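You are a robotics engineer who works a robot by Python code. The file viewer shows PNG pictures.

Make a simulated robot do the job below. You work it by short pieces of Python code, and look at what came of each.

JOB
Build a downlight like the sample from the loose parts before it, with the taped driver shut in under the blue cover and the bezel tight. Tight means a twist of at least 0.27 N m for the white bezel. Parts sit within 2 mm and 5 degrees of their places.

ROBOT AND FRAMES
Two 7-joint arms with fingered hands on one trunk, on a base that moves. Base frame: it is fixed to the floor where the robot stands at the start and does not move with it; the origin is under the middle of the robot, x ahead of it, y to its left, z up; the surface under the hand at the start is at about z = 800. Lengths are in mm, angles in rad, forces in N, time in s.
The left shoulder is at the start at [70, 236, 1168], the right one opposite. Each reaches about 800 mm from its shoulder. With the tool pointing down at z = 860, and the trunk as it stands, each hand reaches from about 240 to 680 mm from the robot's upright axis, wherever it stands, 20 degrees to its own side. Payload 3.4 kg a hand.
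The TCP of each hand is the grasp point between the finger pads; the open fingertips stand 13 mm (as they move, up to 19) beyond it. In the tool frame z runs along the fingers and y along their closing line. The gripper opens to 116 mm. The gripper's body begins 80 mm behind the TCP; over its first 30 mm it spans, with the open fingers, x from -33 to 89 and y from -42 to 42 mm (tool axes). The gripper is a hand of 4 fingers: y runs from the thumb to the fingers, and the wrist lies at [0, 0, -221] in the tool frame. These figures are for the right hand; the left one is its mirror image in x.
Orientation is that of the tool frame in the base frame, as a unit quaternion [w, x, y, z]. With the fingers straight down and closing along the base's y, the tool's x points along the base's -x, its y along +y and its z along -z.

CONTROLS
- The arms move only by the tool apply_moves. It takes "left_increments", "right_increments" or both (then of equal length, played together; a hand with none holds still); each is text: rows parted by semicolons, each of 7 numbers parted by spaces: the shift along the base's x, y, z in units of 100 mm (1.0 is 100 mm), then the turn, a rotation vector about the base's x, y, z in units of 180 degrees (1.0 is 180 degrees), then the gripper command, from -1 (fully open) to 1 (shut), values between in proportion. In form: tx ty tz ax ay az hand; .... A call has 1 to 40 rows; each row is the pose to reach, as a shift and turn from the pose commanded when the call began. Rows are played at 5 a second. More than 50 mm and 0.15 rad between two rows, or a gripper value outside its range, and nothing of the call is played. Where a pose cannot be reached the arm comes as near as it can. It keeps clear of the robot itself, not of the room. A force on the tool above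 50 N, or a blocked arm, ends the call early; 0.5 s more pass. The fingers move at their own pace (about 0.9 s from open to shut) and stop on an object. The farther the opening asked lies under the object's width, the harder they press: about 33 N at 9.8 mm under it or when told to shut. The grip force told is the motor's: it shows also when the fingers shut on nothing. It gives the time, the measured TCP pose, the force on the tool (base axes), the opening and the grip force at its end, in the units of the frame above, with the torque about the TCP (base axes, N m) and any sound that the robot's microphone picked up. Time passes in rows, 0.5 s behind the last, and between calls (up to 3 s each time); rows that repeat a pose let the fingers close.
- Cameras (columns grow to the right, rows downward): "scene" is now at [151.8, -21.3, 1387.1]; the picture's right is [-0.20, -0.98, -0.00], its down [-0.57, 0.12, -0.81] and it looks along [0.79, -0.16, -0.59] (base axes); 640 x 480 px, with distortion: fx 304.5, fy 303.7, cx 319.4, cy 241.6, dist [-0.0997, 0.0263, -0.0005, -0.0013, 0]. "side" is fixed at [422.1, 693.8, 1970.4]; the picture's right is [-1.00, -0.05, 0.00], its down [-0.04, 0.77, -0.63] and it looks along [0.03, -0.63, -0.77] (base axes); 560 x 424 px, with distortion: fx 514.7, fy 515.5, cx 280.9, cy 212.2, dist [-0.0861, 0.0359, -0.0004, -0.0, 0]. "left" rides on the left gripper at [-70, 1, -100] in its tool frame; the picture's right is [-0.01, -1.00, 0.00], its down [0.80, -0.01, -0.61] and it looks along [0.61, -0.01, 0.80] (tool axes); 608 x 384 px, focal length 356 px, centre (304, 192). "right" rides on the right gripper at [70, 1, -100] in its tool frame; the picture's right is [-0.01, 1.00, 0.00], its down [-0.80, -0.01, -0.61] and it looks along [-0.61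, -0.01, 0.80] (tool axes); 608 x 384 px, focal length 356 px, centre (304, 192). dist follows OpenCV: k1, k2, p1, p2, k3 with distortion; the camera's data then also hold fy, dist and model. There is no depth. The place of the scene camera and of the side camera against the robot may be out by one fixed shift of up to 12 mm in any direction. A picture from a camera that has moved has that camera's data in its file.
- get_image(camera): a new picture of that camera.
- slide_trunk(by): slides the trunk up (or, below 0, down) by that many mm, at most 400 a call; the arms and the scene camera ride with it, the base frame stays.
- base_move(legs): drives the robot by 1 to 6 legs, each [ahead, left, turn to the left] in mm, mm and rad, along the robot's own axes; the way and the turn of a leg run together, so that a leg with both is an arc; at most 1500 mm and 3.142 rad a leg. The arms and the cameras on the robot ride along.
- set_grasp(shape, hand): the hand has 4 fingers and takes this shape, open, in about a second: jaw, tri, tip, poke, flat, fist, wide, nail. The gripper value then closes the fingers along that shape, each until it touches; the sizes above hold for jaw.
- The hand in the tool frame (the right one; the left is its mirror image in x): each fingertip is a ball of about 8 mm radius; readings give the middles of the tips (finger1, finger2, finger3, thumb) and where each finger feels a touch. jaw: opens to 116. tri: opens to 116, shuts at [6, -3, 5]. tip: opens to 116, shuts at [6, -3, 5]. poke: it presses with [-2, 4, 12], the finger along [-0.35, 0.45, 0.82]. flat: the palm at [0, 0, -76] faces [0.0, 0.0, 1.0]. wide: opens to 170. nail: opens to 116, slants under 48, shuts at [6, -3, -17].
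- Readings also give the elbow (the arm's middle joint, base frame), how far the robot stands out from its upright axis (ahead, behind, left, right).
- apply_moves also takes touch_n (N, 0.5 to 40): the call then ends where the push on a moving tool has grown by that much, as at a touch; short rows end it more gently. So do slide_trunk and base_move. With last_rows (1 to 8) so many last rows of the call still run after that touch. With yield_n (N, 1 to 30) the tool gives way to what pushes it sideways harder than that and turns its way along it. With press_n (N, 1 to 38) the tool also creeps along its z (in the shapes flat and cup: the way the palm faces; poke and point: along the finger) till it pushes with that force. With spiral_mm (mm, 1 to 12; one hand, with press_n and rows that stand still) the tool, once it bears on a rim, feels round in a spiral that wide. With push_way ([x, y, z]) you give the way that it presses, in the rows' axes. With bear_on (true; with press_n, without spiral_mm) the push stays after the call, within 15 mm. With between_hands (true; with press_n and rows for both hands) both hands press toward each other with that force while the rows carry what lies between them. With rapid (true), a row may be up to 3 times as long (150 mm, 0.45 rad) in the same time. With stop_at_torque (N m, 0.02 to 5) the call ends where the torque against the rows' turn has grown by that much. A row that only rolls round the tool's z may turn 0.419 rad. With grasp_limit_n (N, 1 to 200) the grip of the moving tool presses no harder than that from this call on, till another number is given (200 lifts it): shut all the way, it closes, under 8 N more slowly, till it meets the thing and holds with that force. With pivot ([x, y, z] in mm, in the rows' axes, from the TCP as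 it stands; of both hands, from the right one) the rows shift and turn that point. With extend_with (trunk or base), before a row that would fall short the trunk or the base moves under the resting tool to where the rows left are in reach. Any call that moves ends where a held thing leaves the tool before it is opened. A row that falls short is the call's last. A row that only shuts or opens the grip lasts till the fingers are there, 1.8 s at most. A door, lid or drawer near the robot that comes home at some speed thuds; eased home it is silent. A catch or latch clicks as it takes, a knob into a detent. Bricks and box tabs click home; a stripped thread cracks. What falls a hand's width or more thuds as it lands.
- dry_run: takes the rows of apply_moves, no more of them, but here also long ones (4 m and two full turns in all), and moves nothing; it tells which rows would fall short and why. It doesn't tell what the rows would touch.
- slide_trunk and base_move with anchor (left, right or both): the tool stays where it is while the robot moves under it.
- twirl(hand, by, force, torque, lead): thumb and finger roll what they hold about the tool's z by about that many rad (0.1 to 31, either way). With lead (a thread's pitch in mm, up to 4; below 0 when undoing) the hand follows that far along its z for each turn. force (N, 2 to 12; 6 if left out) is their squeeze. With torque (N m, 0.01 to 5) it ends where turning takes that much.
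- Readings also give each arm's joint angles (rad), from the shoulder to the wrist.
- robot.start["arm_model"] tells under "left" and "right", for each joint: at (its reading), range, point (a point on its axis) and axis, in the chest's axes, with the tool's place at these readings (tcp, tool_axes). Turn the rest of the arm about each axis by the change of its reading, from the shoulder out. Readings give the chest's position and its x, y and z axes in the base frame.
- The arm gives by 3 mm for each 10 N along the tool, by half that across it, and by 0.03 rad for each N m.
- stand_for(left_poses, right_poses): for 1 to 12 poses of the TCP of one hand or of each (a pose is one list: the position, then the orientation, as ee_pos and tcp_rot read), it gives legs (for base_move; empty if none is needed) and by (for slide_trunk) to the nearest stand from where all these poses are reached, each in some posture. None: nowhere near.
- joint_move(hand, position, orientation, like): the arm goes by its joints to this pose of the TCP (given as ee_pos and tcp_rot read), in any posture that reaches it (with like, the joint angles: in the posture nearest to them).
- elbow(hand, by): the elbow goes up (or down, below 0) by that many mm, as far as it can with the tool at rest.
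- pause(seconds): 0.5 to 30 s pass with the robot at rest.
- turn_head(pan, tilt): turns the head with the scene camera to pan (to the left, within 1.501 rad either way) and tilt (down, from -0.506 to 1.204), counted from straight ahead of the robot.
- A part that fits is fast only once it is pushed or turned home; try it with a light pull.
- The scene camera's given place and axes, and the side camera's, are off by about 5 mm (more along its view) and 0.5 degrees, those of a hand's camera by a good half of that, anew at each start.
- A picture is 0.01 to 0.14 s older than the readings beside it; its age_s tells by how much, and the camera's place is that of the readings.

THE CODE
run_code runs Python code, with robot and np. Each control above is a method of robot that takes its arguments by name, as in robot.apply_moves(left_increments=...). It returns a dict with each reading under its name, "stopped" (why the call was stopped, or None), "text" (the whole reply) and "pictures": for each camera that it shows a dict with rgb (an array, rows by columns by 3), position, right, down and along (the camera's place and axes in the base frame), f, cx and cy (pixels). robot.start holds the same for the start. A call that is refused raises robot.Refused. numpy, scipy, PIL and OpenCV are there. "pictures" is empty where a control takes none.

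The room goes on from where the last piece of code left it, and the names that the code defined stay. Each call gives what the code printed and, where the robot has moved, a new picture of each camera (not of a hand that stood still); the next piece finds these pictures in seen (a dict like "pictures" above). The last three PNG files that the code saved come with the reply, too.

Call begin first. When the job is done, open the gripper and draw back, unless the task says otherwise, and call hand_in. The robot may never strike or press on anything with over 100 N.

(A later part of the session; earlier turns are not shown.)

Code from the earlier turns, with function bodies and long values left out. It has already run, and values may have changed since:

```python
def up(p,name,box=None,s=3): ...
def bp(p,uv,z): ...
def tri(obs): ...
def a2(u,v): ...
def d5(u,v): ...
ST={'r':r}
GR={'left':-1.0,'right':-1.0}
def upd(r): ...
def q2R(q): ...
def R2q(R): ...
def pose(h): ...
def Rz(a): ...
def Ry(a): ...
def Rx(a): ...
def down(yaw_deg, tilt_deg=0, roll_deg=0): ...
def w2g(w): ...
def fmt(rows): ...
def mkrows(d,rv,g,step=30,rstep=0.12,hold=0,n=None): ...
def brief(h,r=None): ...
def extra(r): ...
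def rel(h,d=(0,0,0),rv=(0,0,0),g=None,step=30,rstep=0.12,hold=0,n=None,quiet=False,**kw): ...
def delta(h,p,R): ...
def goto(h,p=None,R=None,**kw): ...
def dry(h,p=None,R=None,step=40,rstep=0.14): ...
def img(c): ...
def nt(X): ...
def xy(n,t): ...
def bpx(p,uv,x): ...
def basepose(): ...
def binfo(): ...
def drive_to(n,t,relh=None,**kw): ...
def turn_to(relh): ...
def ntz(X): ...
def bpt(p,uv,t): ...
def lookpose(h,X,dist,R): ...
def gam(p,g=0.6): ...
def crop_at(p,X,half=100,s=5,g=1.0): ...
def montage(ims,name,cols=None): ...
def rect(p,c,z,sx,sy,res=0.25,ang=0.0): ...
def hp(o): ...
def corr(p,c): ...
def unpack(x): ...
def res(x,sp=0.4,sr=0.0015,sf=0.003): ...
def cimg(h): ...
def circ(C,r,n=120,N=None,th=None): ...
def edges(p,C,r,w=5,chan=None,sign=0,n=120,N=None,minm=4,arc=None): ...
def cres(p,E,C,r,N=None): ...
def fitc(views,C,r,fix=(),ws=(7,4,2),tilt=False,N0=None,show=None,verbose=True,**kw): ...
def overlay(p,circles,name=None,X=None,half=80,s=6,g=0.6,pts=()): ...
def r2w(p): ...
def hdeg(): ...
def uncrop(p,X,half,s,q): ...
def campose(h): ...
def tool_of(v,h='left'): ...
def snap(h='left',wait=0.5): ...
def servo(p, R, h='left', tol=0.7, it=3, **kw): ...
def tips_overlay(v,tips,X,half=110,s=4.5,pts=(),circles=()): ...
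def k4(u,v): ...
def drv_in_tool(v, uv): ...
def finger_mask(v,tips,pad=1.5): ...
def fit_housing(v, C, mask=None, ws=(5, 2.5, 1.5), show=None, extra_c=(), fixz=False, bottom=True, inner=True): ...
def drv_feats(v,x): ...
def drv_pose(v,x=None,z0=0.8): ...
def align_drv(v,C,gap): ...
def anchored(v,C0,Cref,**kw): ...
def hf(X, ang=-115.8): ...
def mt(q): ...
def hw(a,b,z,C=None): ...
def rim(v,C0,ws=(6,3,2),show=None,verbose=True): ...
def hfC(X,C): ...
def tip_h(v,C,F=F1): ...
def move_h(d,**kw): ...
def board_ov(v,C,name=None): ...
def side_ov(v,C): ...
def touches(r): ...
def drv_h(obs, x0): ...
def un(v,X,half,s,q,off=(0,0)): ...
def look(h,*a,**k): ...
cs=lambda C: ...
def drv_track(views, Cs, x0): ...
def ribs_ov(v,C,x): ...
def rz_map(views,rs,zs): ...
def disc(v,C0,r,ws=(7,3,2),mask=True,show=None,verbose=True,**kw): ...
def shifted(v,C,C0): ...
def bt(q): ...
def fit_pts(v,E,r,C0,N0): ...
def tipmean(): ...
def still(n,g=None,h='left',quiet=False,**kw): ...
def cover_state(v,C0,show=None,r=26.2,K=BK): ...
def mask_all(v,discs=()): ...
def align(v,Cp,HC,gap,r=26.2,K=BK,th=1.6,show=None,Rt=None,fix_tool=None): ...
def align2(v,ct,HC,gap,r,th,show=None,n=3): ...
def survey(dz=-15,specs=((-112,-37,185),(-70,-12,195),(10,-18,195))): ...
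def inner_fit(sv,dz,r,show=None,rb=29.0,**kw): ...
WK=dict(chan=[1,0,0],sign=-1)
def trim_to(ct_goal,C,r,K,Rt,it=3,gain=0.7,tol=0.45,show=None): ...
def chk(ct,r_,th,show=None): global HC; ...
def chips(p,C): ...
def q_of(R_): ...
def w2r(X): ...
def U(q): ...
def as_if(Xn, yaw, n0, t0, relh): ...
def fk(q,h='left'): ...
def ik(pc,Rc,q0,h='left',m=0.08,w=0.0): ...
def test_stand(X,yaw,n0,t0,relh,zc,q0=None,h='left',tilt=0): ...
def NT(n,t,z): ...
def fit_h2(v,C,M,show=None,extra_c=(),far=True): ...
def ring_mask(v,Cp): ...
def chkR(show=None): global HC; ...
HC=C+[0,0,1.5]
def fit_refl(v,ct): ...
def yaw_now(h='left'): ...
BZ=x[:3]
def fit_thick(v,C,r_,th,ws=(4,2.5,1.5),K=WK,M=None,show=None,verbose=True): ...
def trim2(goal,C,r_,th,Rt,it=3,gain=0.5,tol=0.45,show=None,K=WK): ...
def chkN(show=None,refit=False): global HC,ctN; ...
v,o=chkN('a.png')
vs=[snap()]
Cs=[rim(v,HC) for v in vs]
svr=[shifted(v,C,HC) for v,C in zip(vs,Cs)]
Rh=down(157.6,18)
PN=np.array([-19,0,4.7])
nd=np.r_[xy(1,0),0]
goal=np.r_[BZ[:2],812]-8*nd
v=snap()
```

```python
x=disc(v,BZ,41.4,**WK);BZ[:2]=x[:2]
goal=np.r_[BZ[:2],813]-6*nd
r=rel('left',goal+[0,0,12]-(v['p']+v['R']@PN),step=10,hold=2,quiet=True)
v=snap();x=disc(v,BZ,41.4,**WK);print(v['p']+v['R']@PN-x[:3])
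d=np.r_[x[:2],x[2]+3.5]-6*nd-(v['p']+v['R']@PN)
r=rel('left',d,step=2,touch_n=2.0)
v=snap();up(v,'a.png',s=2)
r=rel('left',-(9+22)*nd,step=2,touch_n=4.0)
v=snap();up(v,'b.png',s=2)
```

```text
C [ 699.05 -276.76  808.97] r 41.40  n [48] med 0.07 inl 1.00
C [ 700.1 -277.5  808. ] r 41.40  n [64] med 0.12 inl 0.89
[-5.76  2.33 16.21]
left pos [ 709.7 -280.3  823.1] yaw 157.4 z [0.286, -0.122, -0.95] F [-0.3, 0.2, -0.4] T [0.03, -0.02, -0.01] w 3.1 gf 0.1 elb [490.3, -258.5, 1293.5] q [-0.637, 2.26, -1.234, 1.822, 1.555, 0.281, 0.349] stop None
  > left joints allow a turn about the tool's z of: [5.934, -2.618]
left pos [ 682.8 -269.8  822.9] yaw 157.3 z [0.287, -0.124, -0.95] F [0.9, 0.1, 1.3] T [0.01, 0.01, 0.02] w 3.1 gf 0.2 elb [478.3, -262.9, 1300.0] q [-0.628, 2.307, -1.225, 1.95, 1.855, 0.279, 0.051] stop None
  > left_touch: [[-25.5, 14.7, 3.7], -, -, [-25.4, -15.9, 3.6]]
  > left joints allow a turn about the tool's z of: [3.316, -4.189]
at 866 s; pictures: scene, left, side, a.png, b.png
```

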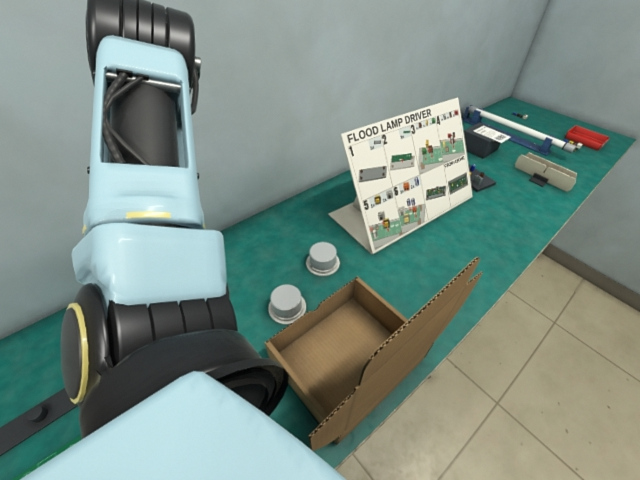

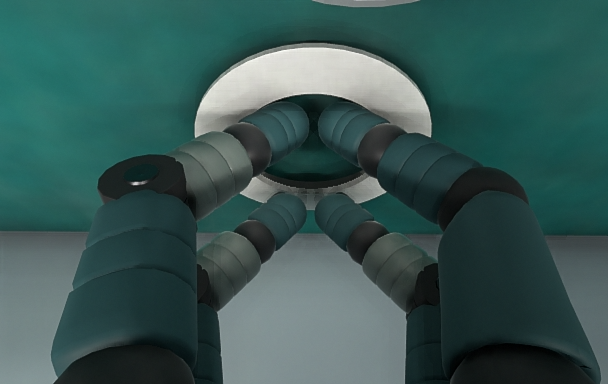

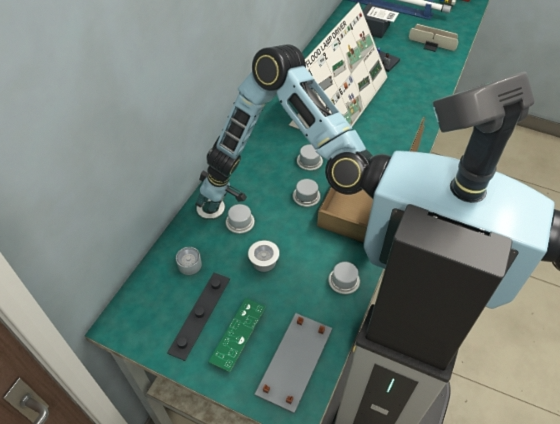

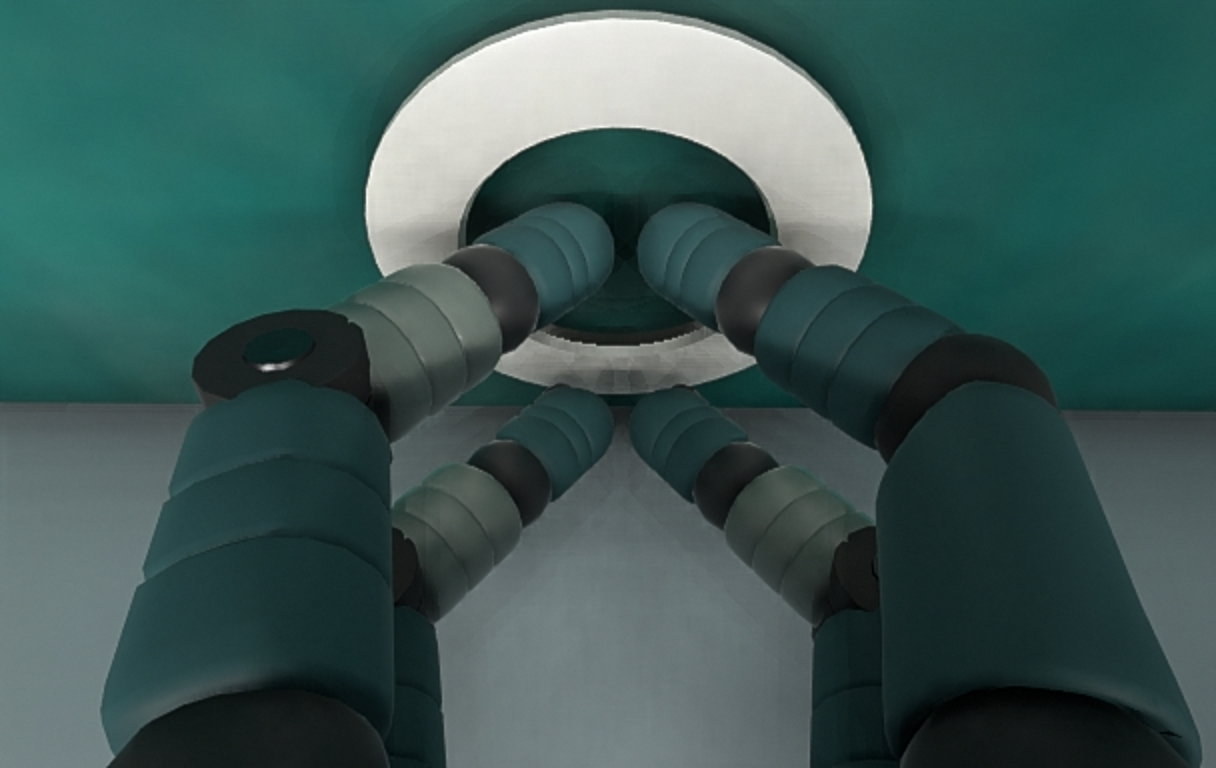

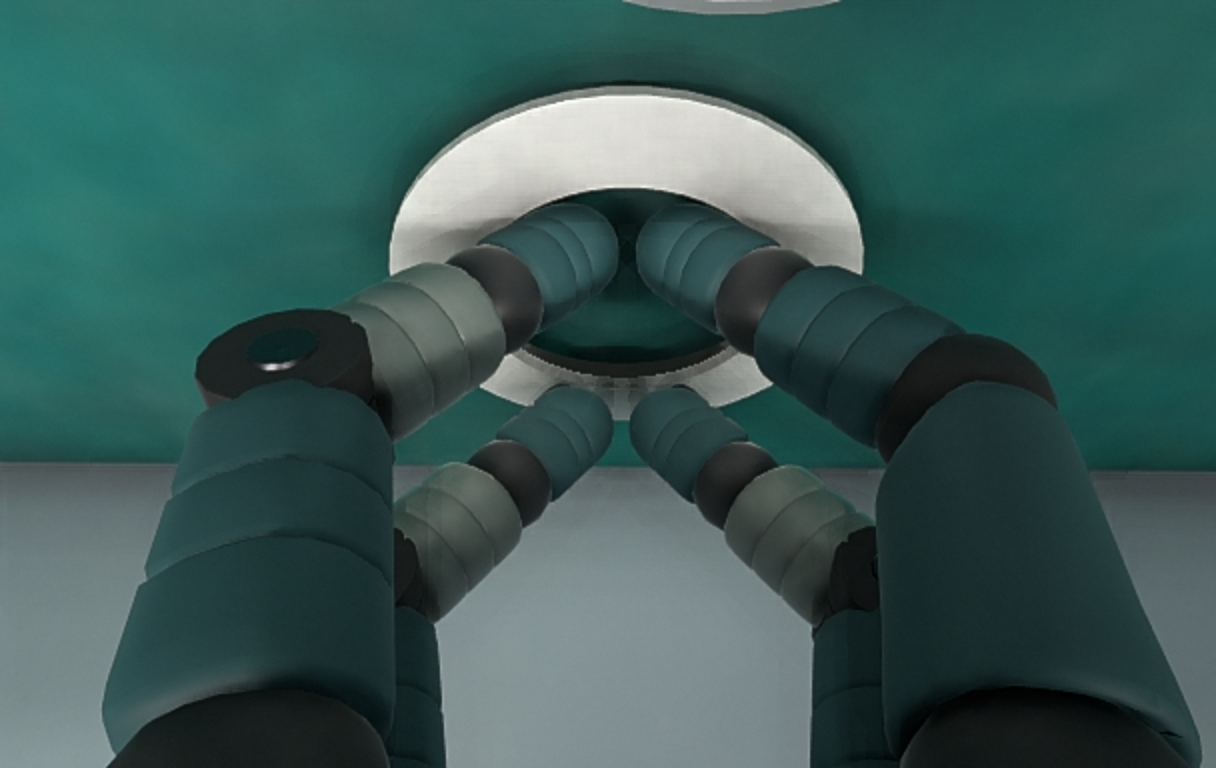

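```python
r=rel('left',4*nd,step=2,quiet=True)
r=rel('left',(0,0,30),step=6,quiet=True)
BZ=BZ-22*nd;BZ[2]=809.5
R=down(157.6)
r=goto('left',BZ+[0,0,55],R,step=12,g=w2g(88),hold=4)
v=snap();BZ,ct=fit_thick(v,BZ,41.5,2.3,ws=(9,5,2.5,1.5),show='a.png');print(nt(BZ[:2]),ST['r']['left_fingertips'])
```

```text
left pos [ 680.3 -268.8  864.3] yaw 157.9 z [-0.002, -0.002, -1.0] F [0.7, -0.1, 0.0] T [-0.04, 0.03, 0.01] w 87.4 gf 0.0 elb [456.8, -286.2, 1290.6] q [-0.815, 2.374, -1.302, 1.724, 0.977, 0.766, 0.995] stop None
  > left_mean force: [-0.26, -0.18, 0.43]
  > right_mean force: [0.01, -0.08, -0.16]
  > left joints allow a turn about the tool's z of: [5.411, -2.094]
  top [ 680.7  -268.32  809.03] in tool [ 1.59 -1.02 54.62] [80, 35] med 0.13 tips [52.   4.6] w 87.4 gf 0.1 []
[731.59  11.32] [[-19.5, 51.6, 5.3], [18.2, 51.9, 4.3], [19.1, -52.0, 5.0], [-19.0, -52.4, 4.0]]
at 871 s; pictures: scene, left, side, a.png
```

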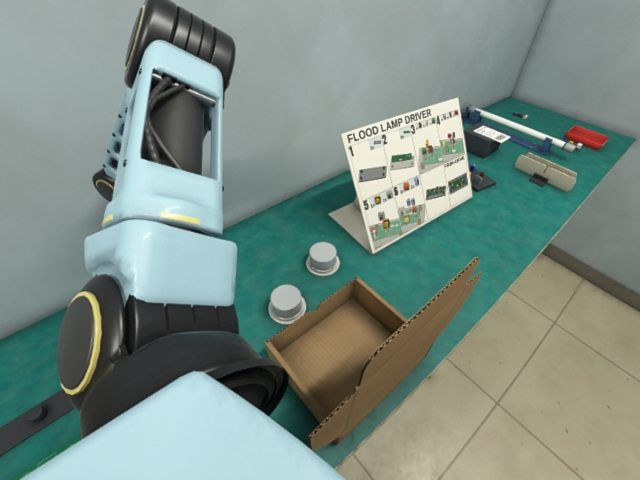

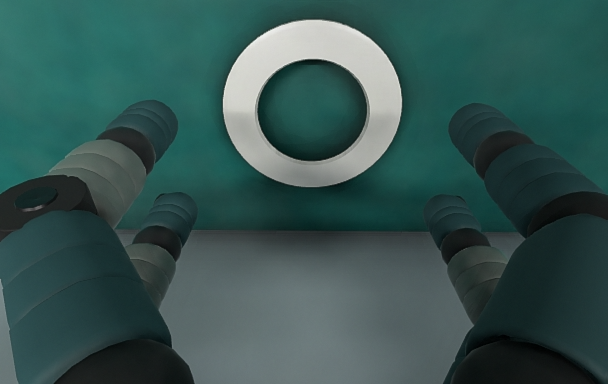

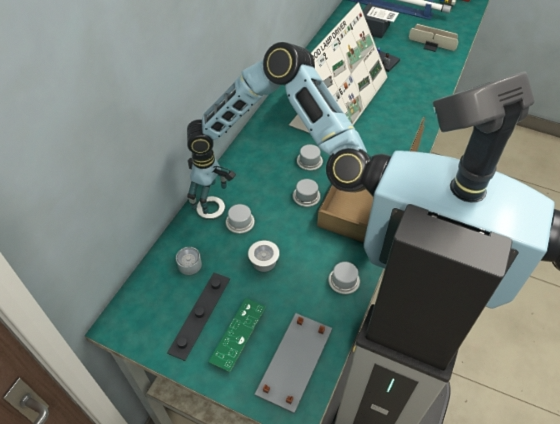

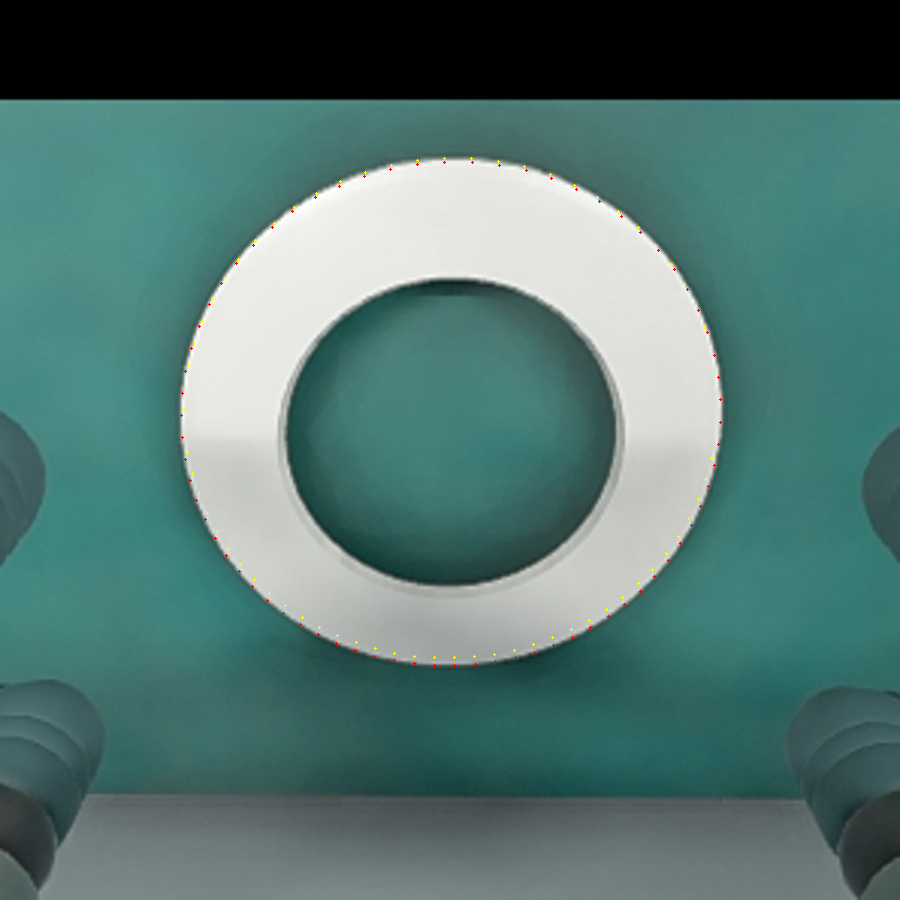

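```python
v,BZ=trim2([-0.3,0,20],BZ,41.5,2.3,R,it=1)
v,BZ=trim2([-0.3,0,9],BZ,41.5,2.3,R,it=4)
r=still(3,g=w2g(82),quiet=True)
r=rel('left',(0,0,-6),step=0.7,touch_n=1.5)
v=snap();BZ,ct=fit_thick(v,BZ,41.5,2.3,show='a.png')
up(v,'b.png',s=2)
```

```text
top [ 680.7  -268.3   808.94] in tool [ 1.56 -1.06 54.61] [80, 35] med 0.14 tips [52.   4.6] w 87.4 gf 0.1 []
  top [ 682.06 -268.57  809.19] in tool [ 0.22 -0.58 19.83] [82, 34] med 0.17 tips [52.   4.6] w 87.4 gf 0.1 []
  top [ 682.08 -268.53  809.23] in tool [ 0.22 -0.64 19.9 ] [82, 34] med 0.17 tips [52.   4.6] w 87.4 gf 0.1 []
  top [ 680.75 -267.09  808.14] in tool [0.13 1.18 9.  ] [81, 34] med 0.19 tips [52.   4.6] w 87.4 gf 0.2 []
  top [ 680.52 -268.2   809.13] in tool [-0.39  0.44  8.35] [81, 34] med 0.20 tips [52.   4.6] w 87.4 gf 0.2 []
  top [ 681.2  -267.43  810.18] in tool [-0.49  0.15  8.58] [81, 30] med 0.18 tips [52.   4.6] w 87.4 gf 0.2 []
left pos [ 683.8 -269.2  813.7] yaw 157.6 z [0.003, -0.005, -1.0] F [-0.2, -0.3, 0.5] T [0.0, 0.02, 0.0] w 82.0 gf 0.2 elb [480.5, -277.2, 1263.3] q [-0.855, 2.236, -1.18, 1.644, 0.972, 0.653, 0.995] stop None
  > left joints allow a turn about the tool's z of: [5.236, -2.094]
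  top [ 681.59 -267.88  807.95] in tool [-1.34 -1.42  3.38] [74, 26] med 0.13 tips [49.1  4.4] w 81.2 gf 0.0 ['left_touch: [-, -, -, [-20.5, -53.9, 12.4]]']
at 882 s; pictures: scene, left, side, a.png, b.png
```

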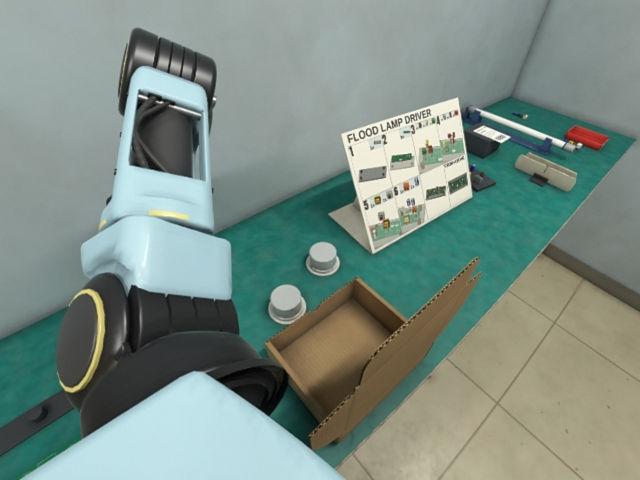

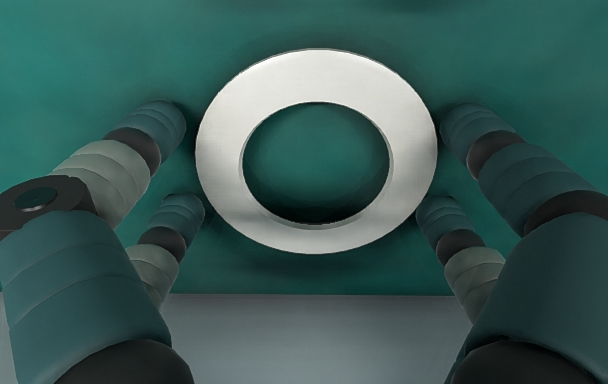

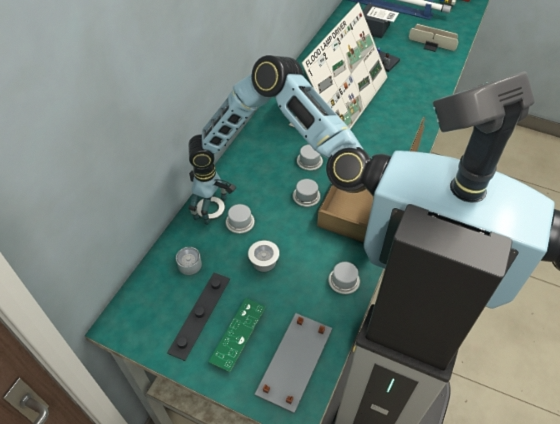

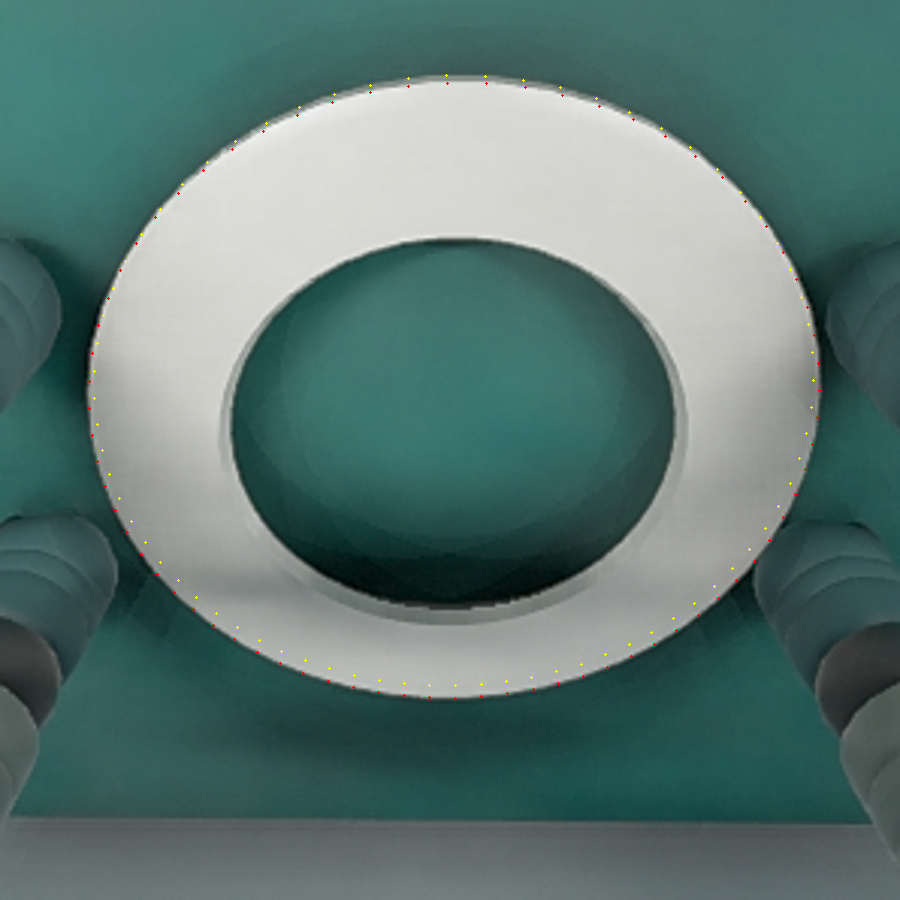

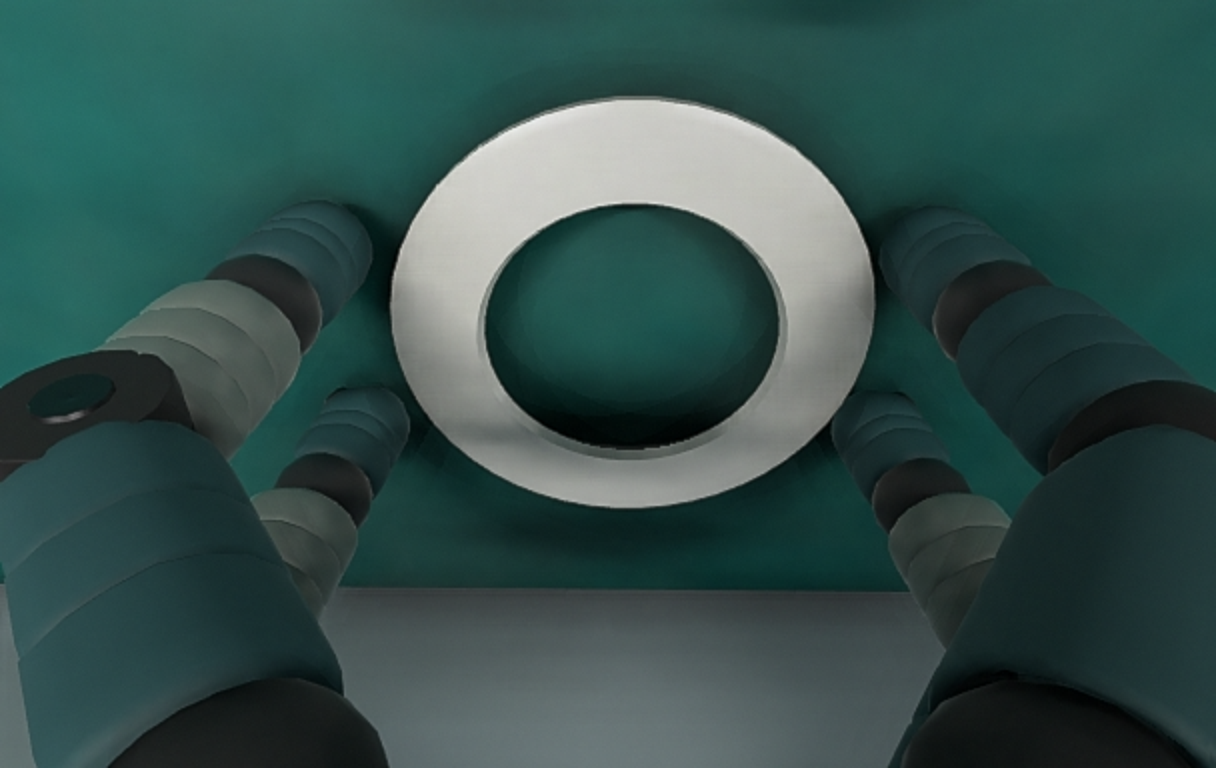

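```python
v,BZ=trim2([-0.3,0,4.4],BZ,41.5,2.3,R,it=4,gain=0.6)
for w in (77.5,74):
    r=still(4,g=w2g(w),grasp_limit_n=8)
    v=snap();BZ,ct=fit_thick(v,BZ,41.5,2.3,show='a.png')
up(v,'b.png',s=2)
```

```text
top [ 681.61 -267.91  807.85] in tool [-1.23 -1.46  3.36] [73, 32] med 0.21 tips [49.1  4.4] w 81.2 gf 0.0 ['left_touch: [-, -, -, [-20.1, -53.6, 11.5]]']
  top [ 681.59 -267.76  809.14] in tool [-1.03 -0.31  3.56] [78, 29] med 0.20 tips [49.1  4.4] w 81.2 gf 0.1 []
  top [ 681.3  -267.53  808.43] in tool [-0.12  0.32  3.75] [75, 30] med 0.19 tips [49.1  4.4] w 81.5 gf 0.2 []
  top [ 681.37 -267.47  808.5 ] in tool [-0.16  0.05  3.98] [79, 28] med 0.15 tips [49.1  4.4] w 81.5 gf 0.1 []
left pos [ 682.1 -267.6  813.3] yaw 157.6 z [0.002, 0.002, -1.0] F [0.6, 0.3, 0.1] T [-0.08, 0.0, -0.05] w 77.6 gf 0.0 elb [479.4, -283.3, 1262.2] q [-0.855, 2.239, -1.182, 1.649, 0.969, 0.653, 0.995] stop None
  > left_mean force: [-0.11, 0.0, 0.09]
  > right_mean force: [-0.34, -0.09, 0.1]
  > left joints allow a turn about the tool's z of: [5.236, -2.094]
  top [ 681.63 -267.08  808.37] in tool [-0.08 -0.41  4.12] [61, 34] med 0.22 tips [46.5  4.9] w 77.6 gf 0.0 []
left pos [ 682.  -267.5  813.4] yaw 157.6 z [0.002, 0.002, -1.0] F [0.0, -0.4, -0.4] T [-0.03, 0.0, 0.01] w 74.3 gf 0.1 elb [479.4, -283.3, 1262.2] q [-0.855, 2.239, -1.182, 1.649, 0.969, 0.653, 0.995] stop None
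  > left_mean force: [-0.27, -0.08, 0.1]
  > right_mean force: [-0.16, 0.14, -0.21]
  > left joints allow a turn about the tool's z of: [5.236, -2.094]
  top [ 681.69 -267.22  808.16] in tool [ 0.14 -0.33  4.32] [55, 34] med 0.30 tips [45.2  4.9] w 74.3 gf 0.1 []
at 889 s; pictures: scene, left, side, a.png, b.png
```

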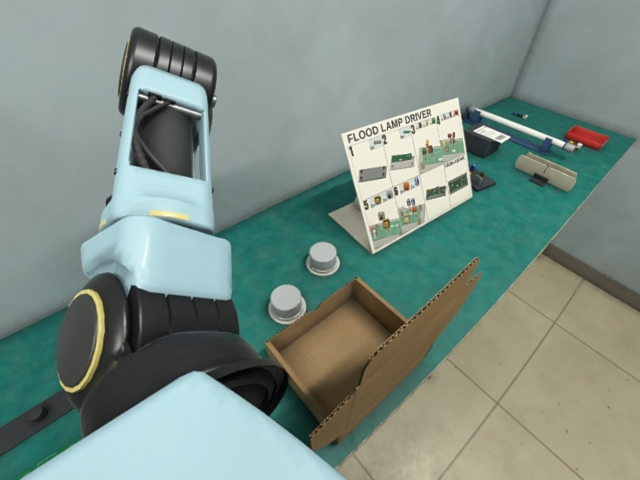

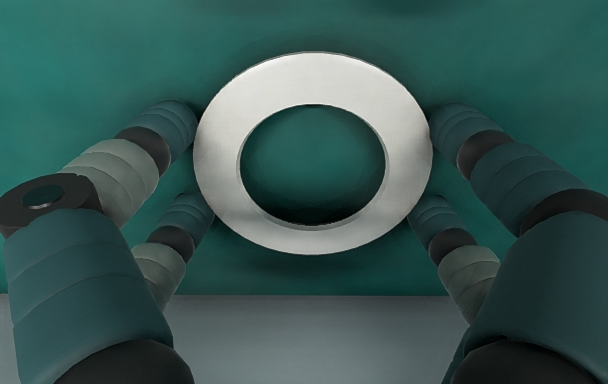

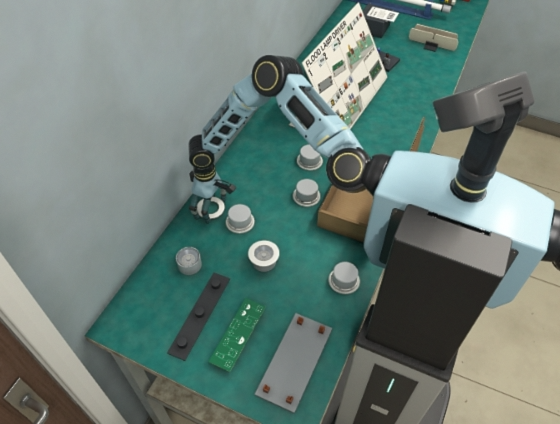

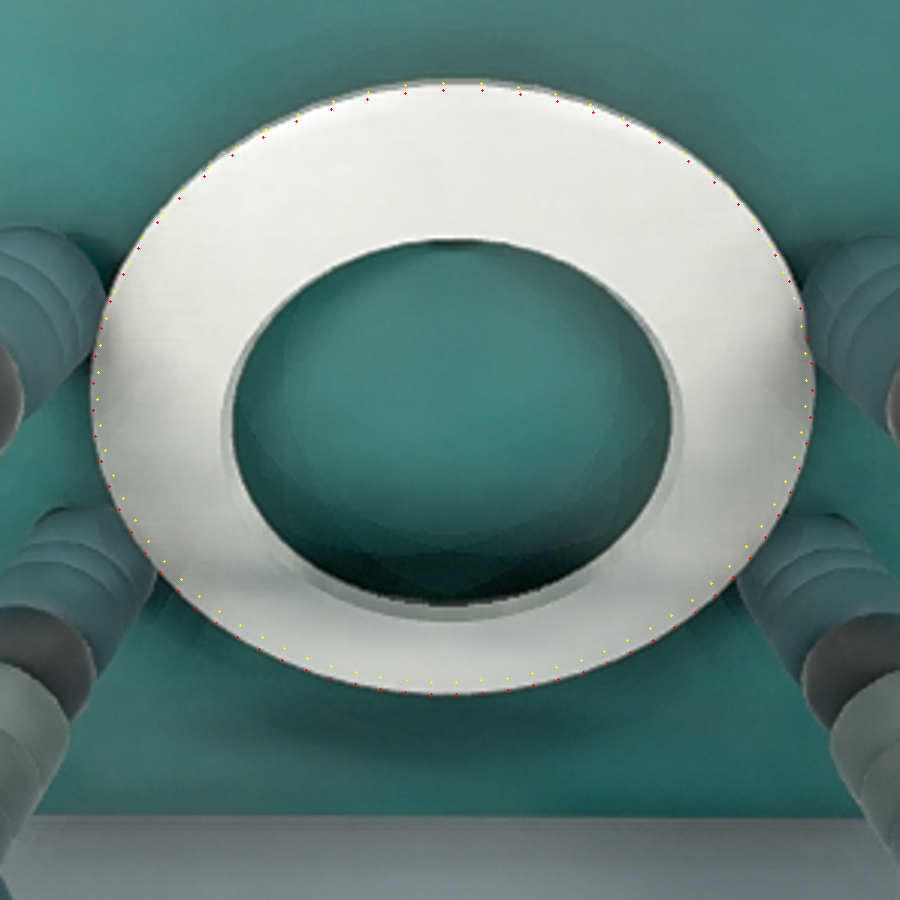

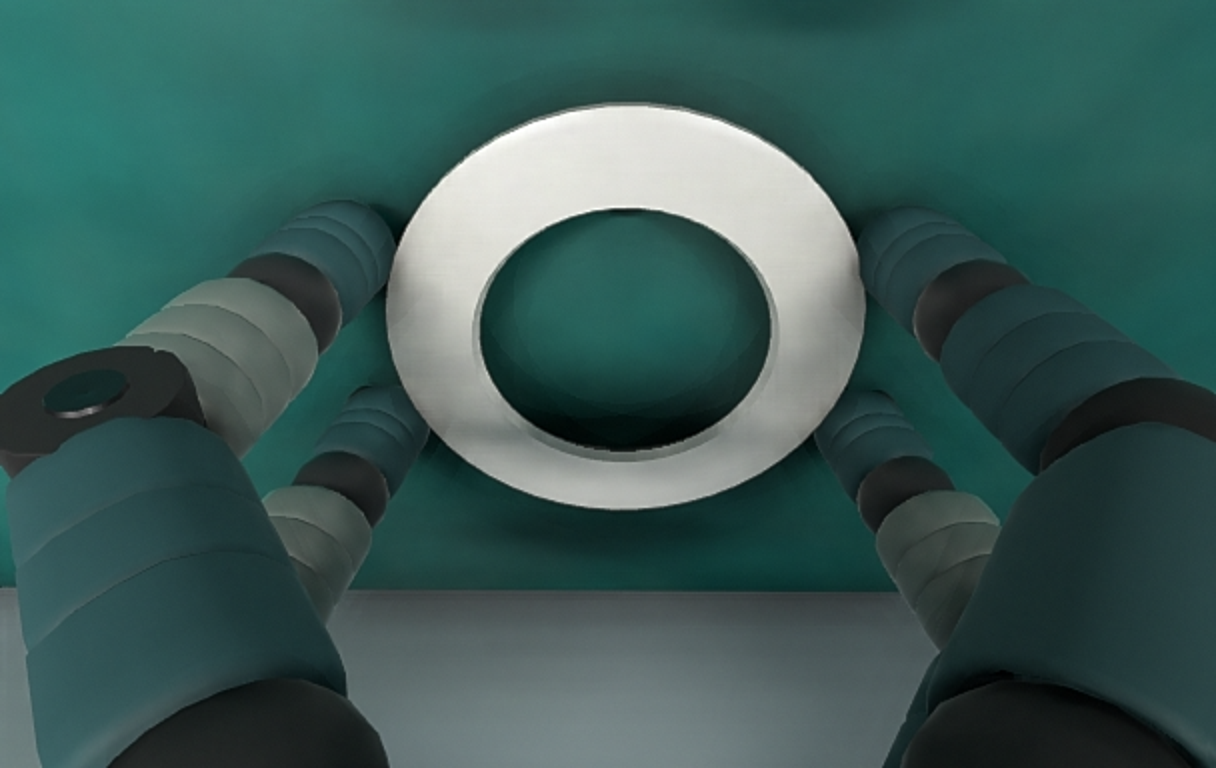

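```python
r=still(4,g=w2g(70.5),grasp_limit_n=8)
v=snap();BZ,ct=fit_thick(v,BZ,41.0,2.3,show='a.png')
for k in range(3): upd(robot.pause(seconds=0.5));print(touches(ST['r']),ST['r']['left_grasp_force'],ST['r']['left_gripper_width'])
up(v,'b.png',s=2)
```

```text
left pos [ 682.1 -267.6  813.3] yaw 157.6 z [0.002, 0.002, -1.0] F [0.2, 0.6, 0.9] T [0.01, 0.01, 0.0] w 70.5 gf 1.0 elb [479.4, -283.3, 1262.2] q [-0.855, 2.239, -1.18, 1.649, 0.969, 0.653, 0.995] stop None
  > left_mean force: [-0.17, -0.04, 0.14]
  > left_touch: [[-15.0, 37.6, 3.5], [17.3, 36.6, 4.4], [14.8, -37.6, 3.8], [-16.8, -36.4, 4.1]]
  > right_mean force: [0.03, -0.09, -0.14]
  > left joints allow a turn about the tool's z of: [5.236, -2.094]
  top [ 681.22 -267.92  808.94] in tool [-0.05  0.52  3.45] [45, 29] med 0.26 tips [43.4  4.4] w 70.0 gf 3.7 ['left_touch: [[-14.9, 37.9, 3.2], [17.1, 36.8, 3.0], [15.3, -37.1, 4.4], [-17.2, -37.2, 4.1]]']
['left_touch: [[-15.2, 37.9, 3.5], [17.9, 37.3, 2.9], [14.5, -37.3, 4.6], [-16.6, -36.0, 4.2]]'] 1.0 69.8
['left_touch: [[-15.3, 38.1, 3.3], [16.6, 37.8, 3.7], [14.9, -37.0, 4.3], [-15.2, -36.1, 4.3]]'] 1.1 70.2
['left_touch: [[-14.8, 38.3, 4.0], [16.6, 36.7, 3.4], [14.9, -38.0, 3.2], [-16.0, -37.4, 3.9]]'] 3.3 70.2
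at 892 s; pictures: scene, left, side, a.png, b.png
```

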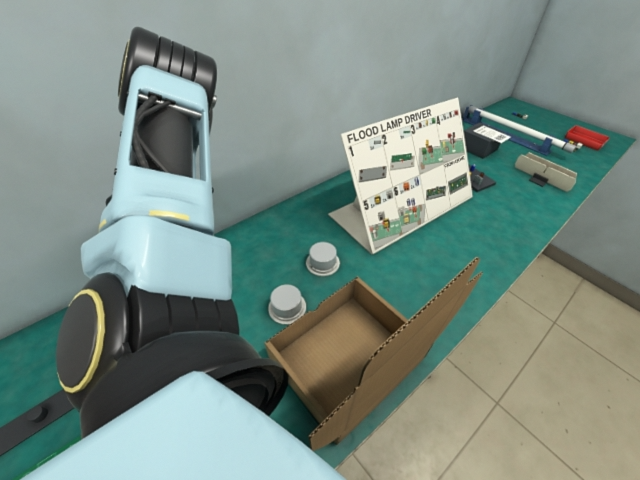

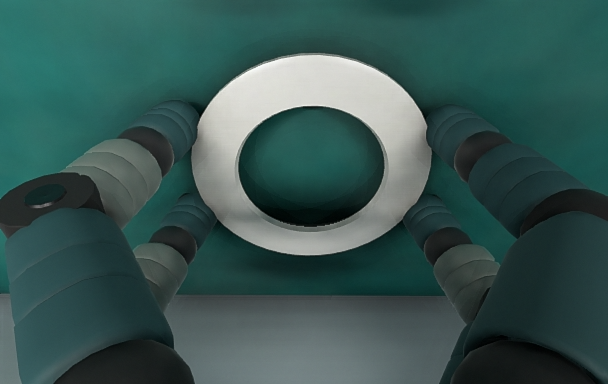

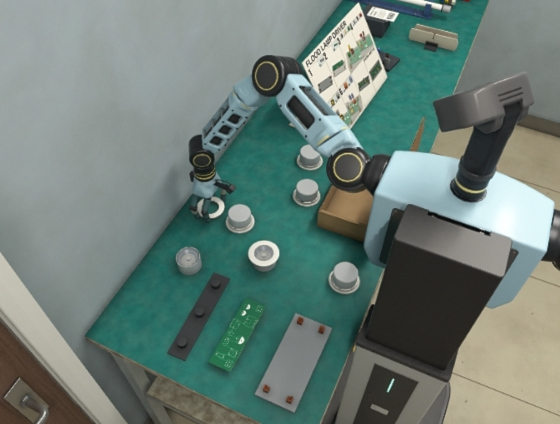

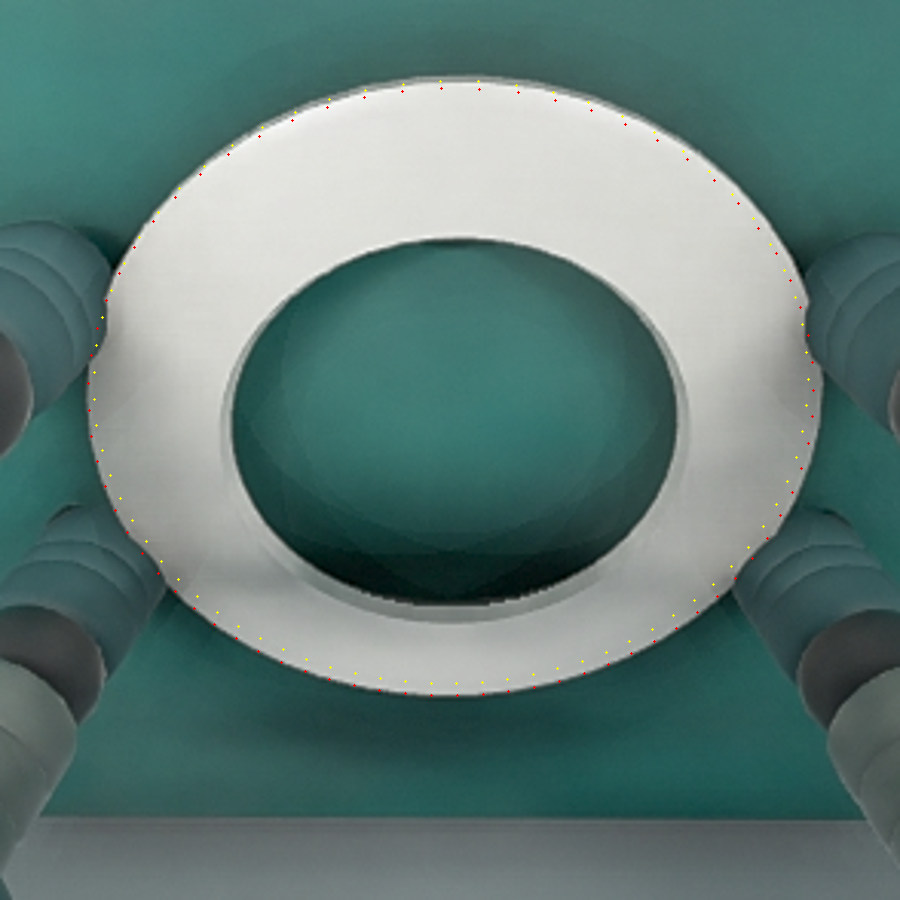

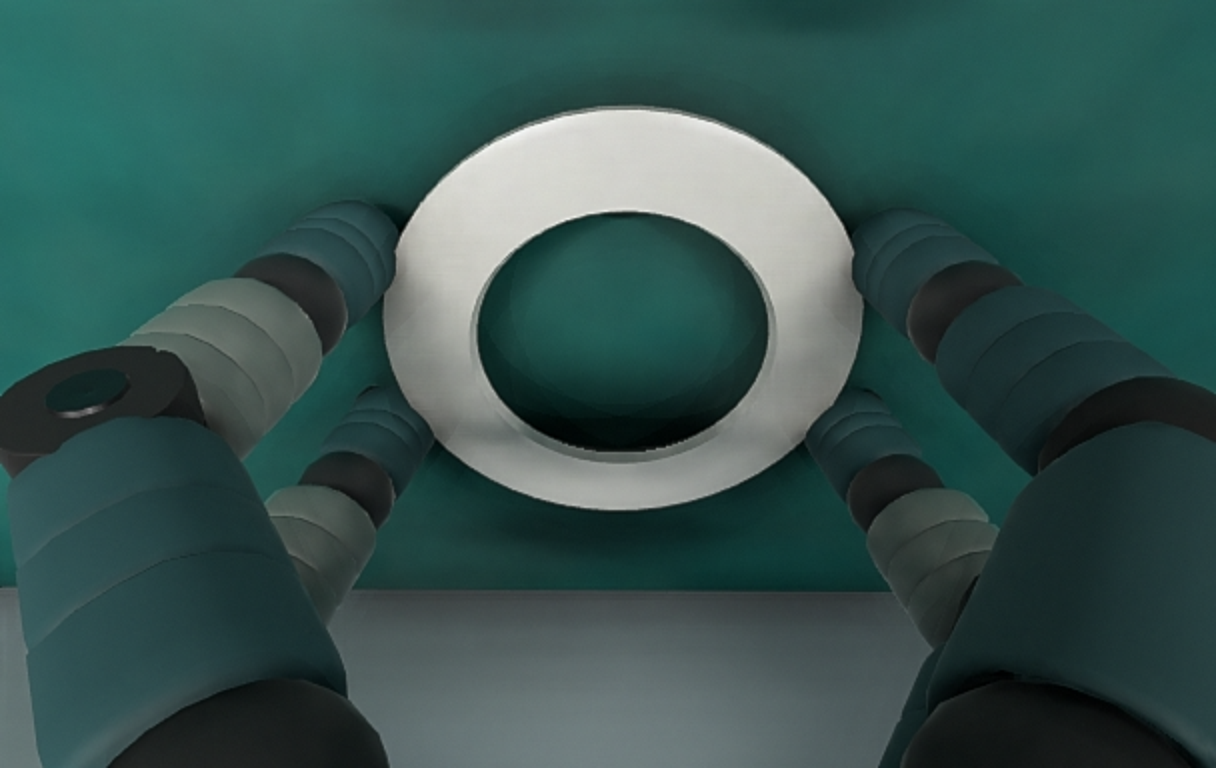

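```python
print(ST['r']['left_fingertips'])
r=still(3,g=w2g(78),quiet=True)
v=snap();BZ,ct=fit_thick(v,BZ,41.5,2.3)
r=rel('left',(0,0,1.5),n=1,hold=2,quiet=True)
v=snap();BZ,ct=fit_thick(v,BZ,41.5,2.3)
r=still(3,g=w2g(74),grasp_limit_n=8,quiet=True)
r=still(4,g=w2g(70),grasp_limit_n=8)
r=rel('left',(0,0,5),step=1.5,hold=2)
v=snap();BZ,ct=fit_thick(v,BZ+[0,0,5],41.5,2.3,show='a.png');print(ST['r']['left_fingertips'])
for k in range(3): upd(robot.pause(seconds=0.7));print(touches(ST['r']),ST['r']['left_grasp_force'],ST['r']['left_gripper_width'])
```

```text
[[-18.2, 44.1, 4.5], [18.7, 43.9, 4.1], [19.6, -42.2, 5.1], [-18.7, -43.8, 3.6]]
  top [ 681.84 -267.78  808.22] in tool [0.39 0.16 4.27] [59, 34] med 0.29 tips [46.6  4.2] w 76.7 gf 0.1 []
  top [ 681.85 -267.79  809.75] in tool [ 0.35 -0.09  5.49] [63, 34] med 0.26 tips [46.6  4.2] w 76.7 gf 0.2 []
left pos [ 681.8 -268.2  815. ] yaw 157.6 z [0.002, 0.002, -1.0] F [0.1, -0.5, -0.5] T [-0.02, -0.02, -0.01] w 68.7 gf 4.8 elb [482.1, -280.5, 1267.8] q [-0.853, 2.243, -1.183, 1.651, 0.969, 0.654, 0.997] stop None
  > left_mean force: [0.07, -0.14, -0.04]
  > left_touch: [[-15.7, 37.1, 4.8], [17.7, 36.7, 5.6], [15.8, -36.9, 4.8], [-17.0, -37.2, 5.0]]
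  > right_mean force: [-0.04, 0.06, 0.1]
  > left joints allow a turn about the tool's z of: [5.236, -2.094]
left pos [ 682.1 -267.8  820. ] yaw 157.6 z [0.002, 0.002, -1.0] F [-0.3, -0.3, -0.4] T [-0.03, -0.02, 0.02] w 70.4 gf 1.9 elb [481.8, -277.4, 1268.8] q [-0.843, 2.255, -1.199, 1.662, 0.969, 0.663, 0.995] stop None
  > left_mean force: [-0.25, 0.04, -0.32]
  > left_touch: [[-15.9, 37.1, 4.6], [16.0, 35.9, 4.8], [16.1, -36.9, 4.2], [-16.8, -36.9, 5.7]]
  > right_mean force: [-0.15, -0.11, -0.28]
  > left joints allow a turn about the tool's z of: [5.236, -2.094]
  top [ 682.27 -268.06  814.17] in tool [ 0.49 -0.48  6.07] [51, 34] med 0.34 tips [43.2  4.9] w 70.4 gf 1.9 ['left_touch: [[-16.4, 37.5, 4.8], [15.8, 36.2, 5.1], [15.8, -37.5, 3.6], [-16.7, -37.4, 5.7]]']
[[-18.4, 42.6, 4.9], [19.6, 43.2, 5.0], [19.5, -42.7, 4.7], [-19.5, -44.1, 5.0]]
['left_touch: [[-16.8, 37.4, 5.0], [16.2, 36.6, 6.0], [15.5, -37.5, 4.5], [-16.2, -37.1, 4.8]]'] 1.3 70.4
['left_touch: [[-16.4, 37.7, 4.9], [16.2, 35.7, 5.1], [15.7, -37.4, 4.3], [-17.4, -36.9, 4.9]]'] 1.0 70.4
['left_touch: [[-15.5, 36.7, 5.2], [17.1, 35.9, 4.8], [16.2, -37.2, 3.3], [-17.9, -37.2, 4.9]]'] 1.5 70.4
at 902 s; pictures: scene, left, side, a.png
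```

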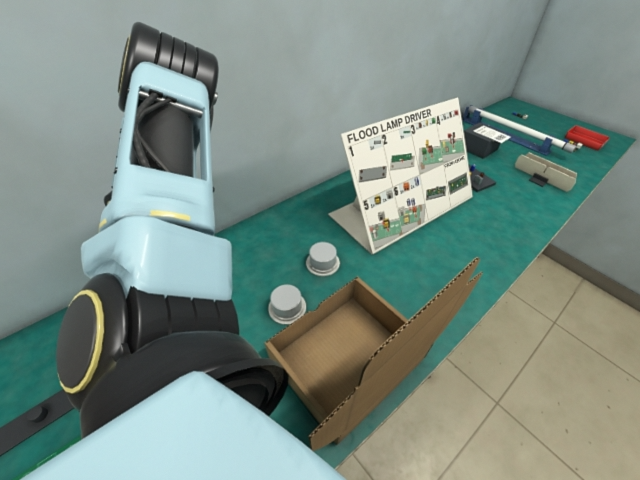

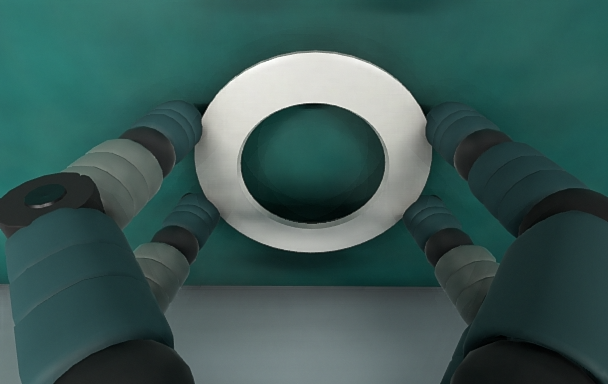

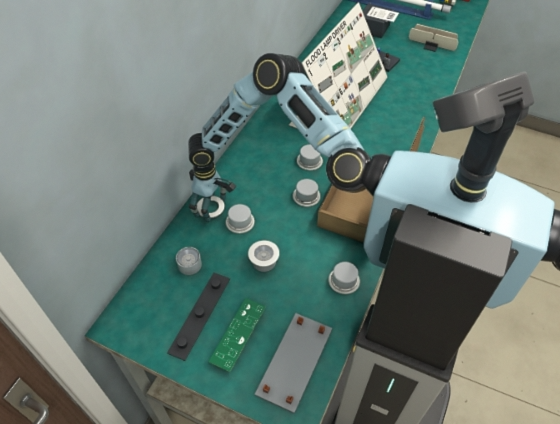

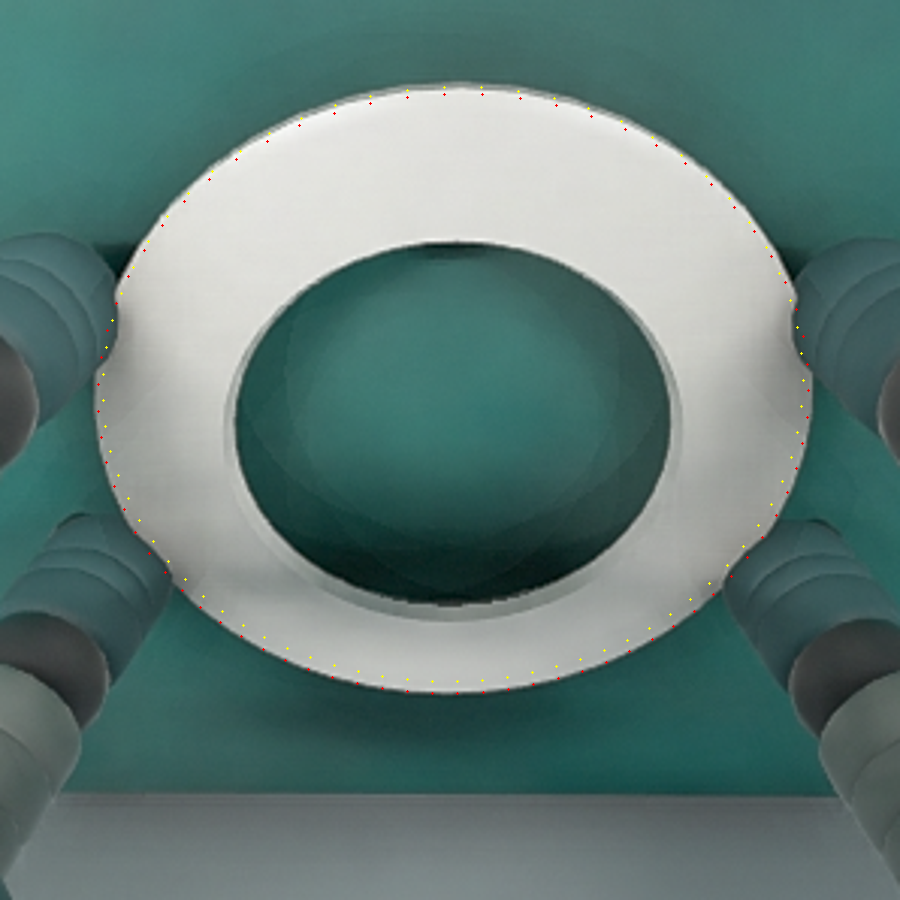

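```python
def fit_bez(v,C,show=None,ro=41.1,tilt=True):
    x=disc(v,C,ro,ws=(4,2.5,1.5),tilt=tilt,verbose=False,show=show,chan=[1,0,0],sign=-1,minm=10)
    ct=v['R'].T@(x[:3]-v['p'])
    print('  bezel',x[:3],'in tool',ct,('tilt world',np.round(np.degrees(x[4:]),2)) if tilt else '','w',ST['r']['left_gripper_width'],'gf',ST['r']['left_grasp_force'],touches(ST['r']))
    return x[:3],ct
BZ,ct=fit_bez(v,BZ)
r=still(5,g=w2g(66.5),grasp_limit_n=8)
for k in range(3):
    v=snap(wait=1);BZ,ctB=fit_bez(v,BZ,'a.png')
print(ST['r']['left_fingertips'])
```

```text
bezel [ 680.75 -267.53  816.19] in tool [-1.11 -0.39  4.04] ('tilt world', array([ 0.4 , -0.22])) w 70.4 gf 1.5 ['left_touch: [[-15.5, 36.7, 5.2], [17.1, 35.9, 4.8], [16.2, -37.2, 3.3], [-17.9, -37.2, 4.9]]']
left pos [ 682.1 -267.8  820. ] yaw 157.6 z [0.002, 0.002, -1.0] F [0.7, 0.0, 0.3] T [0.02, -0.03, 0.0] w 68.1 gf 6.6 elb [481.8, -277.4, 1268.8] q [-0.845, 2.255, -1.199, 1.662, 0.969, 0.663, 0.995] stop None
  > left_mean force: [0.03, -0.05, -0.12]
  > left_touch: [[-15.6, 36.4, 5.7], [16.3, 36.2, 4.0], [16.1, -36.7, 5.0], [-16.6, -37.3, 4.8]]
  > right_mean force: [-0.2, -0.07, 0.07]
  > left joints allow a turn about the tool's z of: [5.236, -2.094]
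  bezel [ 680.73 -267.46  816.31] in tool [-1.15 -0.45  3.92] ('tilt world', array([ 0.53, -0.21])) w 67.6 gf 6.3 ['left_touch: [[-16.4, 37.0, 5.5], [16.6, 36.0, 4.4], [15.9, -36.6, 4.6], [-16.8, -37.0, 5.4]]']
  bezel [ 680.67 -267.46  816.26] in tool [-1.12 -0.47  3.97] ('tilt world', array([ 0.57, -0.15])) w 68.2 gf 6.5 ['left_touch: [[-15.5, 37.3, 4.9], [17.5, 36.3, 5.2], [16.4, -37.1, 4.8], [-17.5, -37.0, 5.2]]']
  bezel [ 680.74 -267.36  816.27] in tool [-1.18 -0.55  3.96] ('tilt world', array([ 0.6 , -0.22])) w 68.0 gf 6.4 ['left_touch: [[-16.4, 37.0, 4.9], [17.3, 35.8, 5.2], [16.1, -36.9, 5.3], [-17.1, -37.5, 5.5]]']
[[-18.8, 41.4, 4.5], [18.9, 41.2, 4.4], [18.8, -42.3, 4.8], [-19.3, -43.6, 4.7]]
at 907 s; pictures: scene, side, a.png
```

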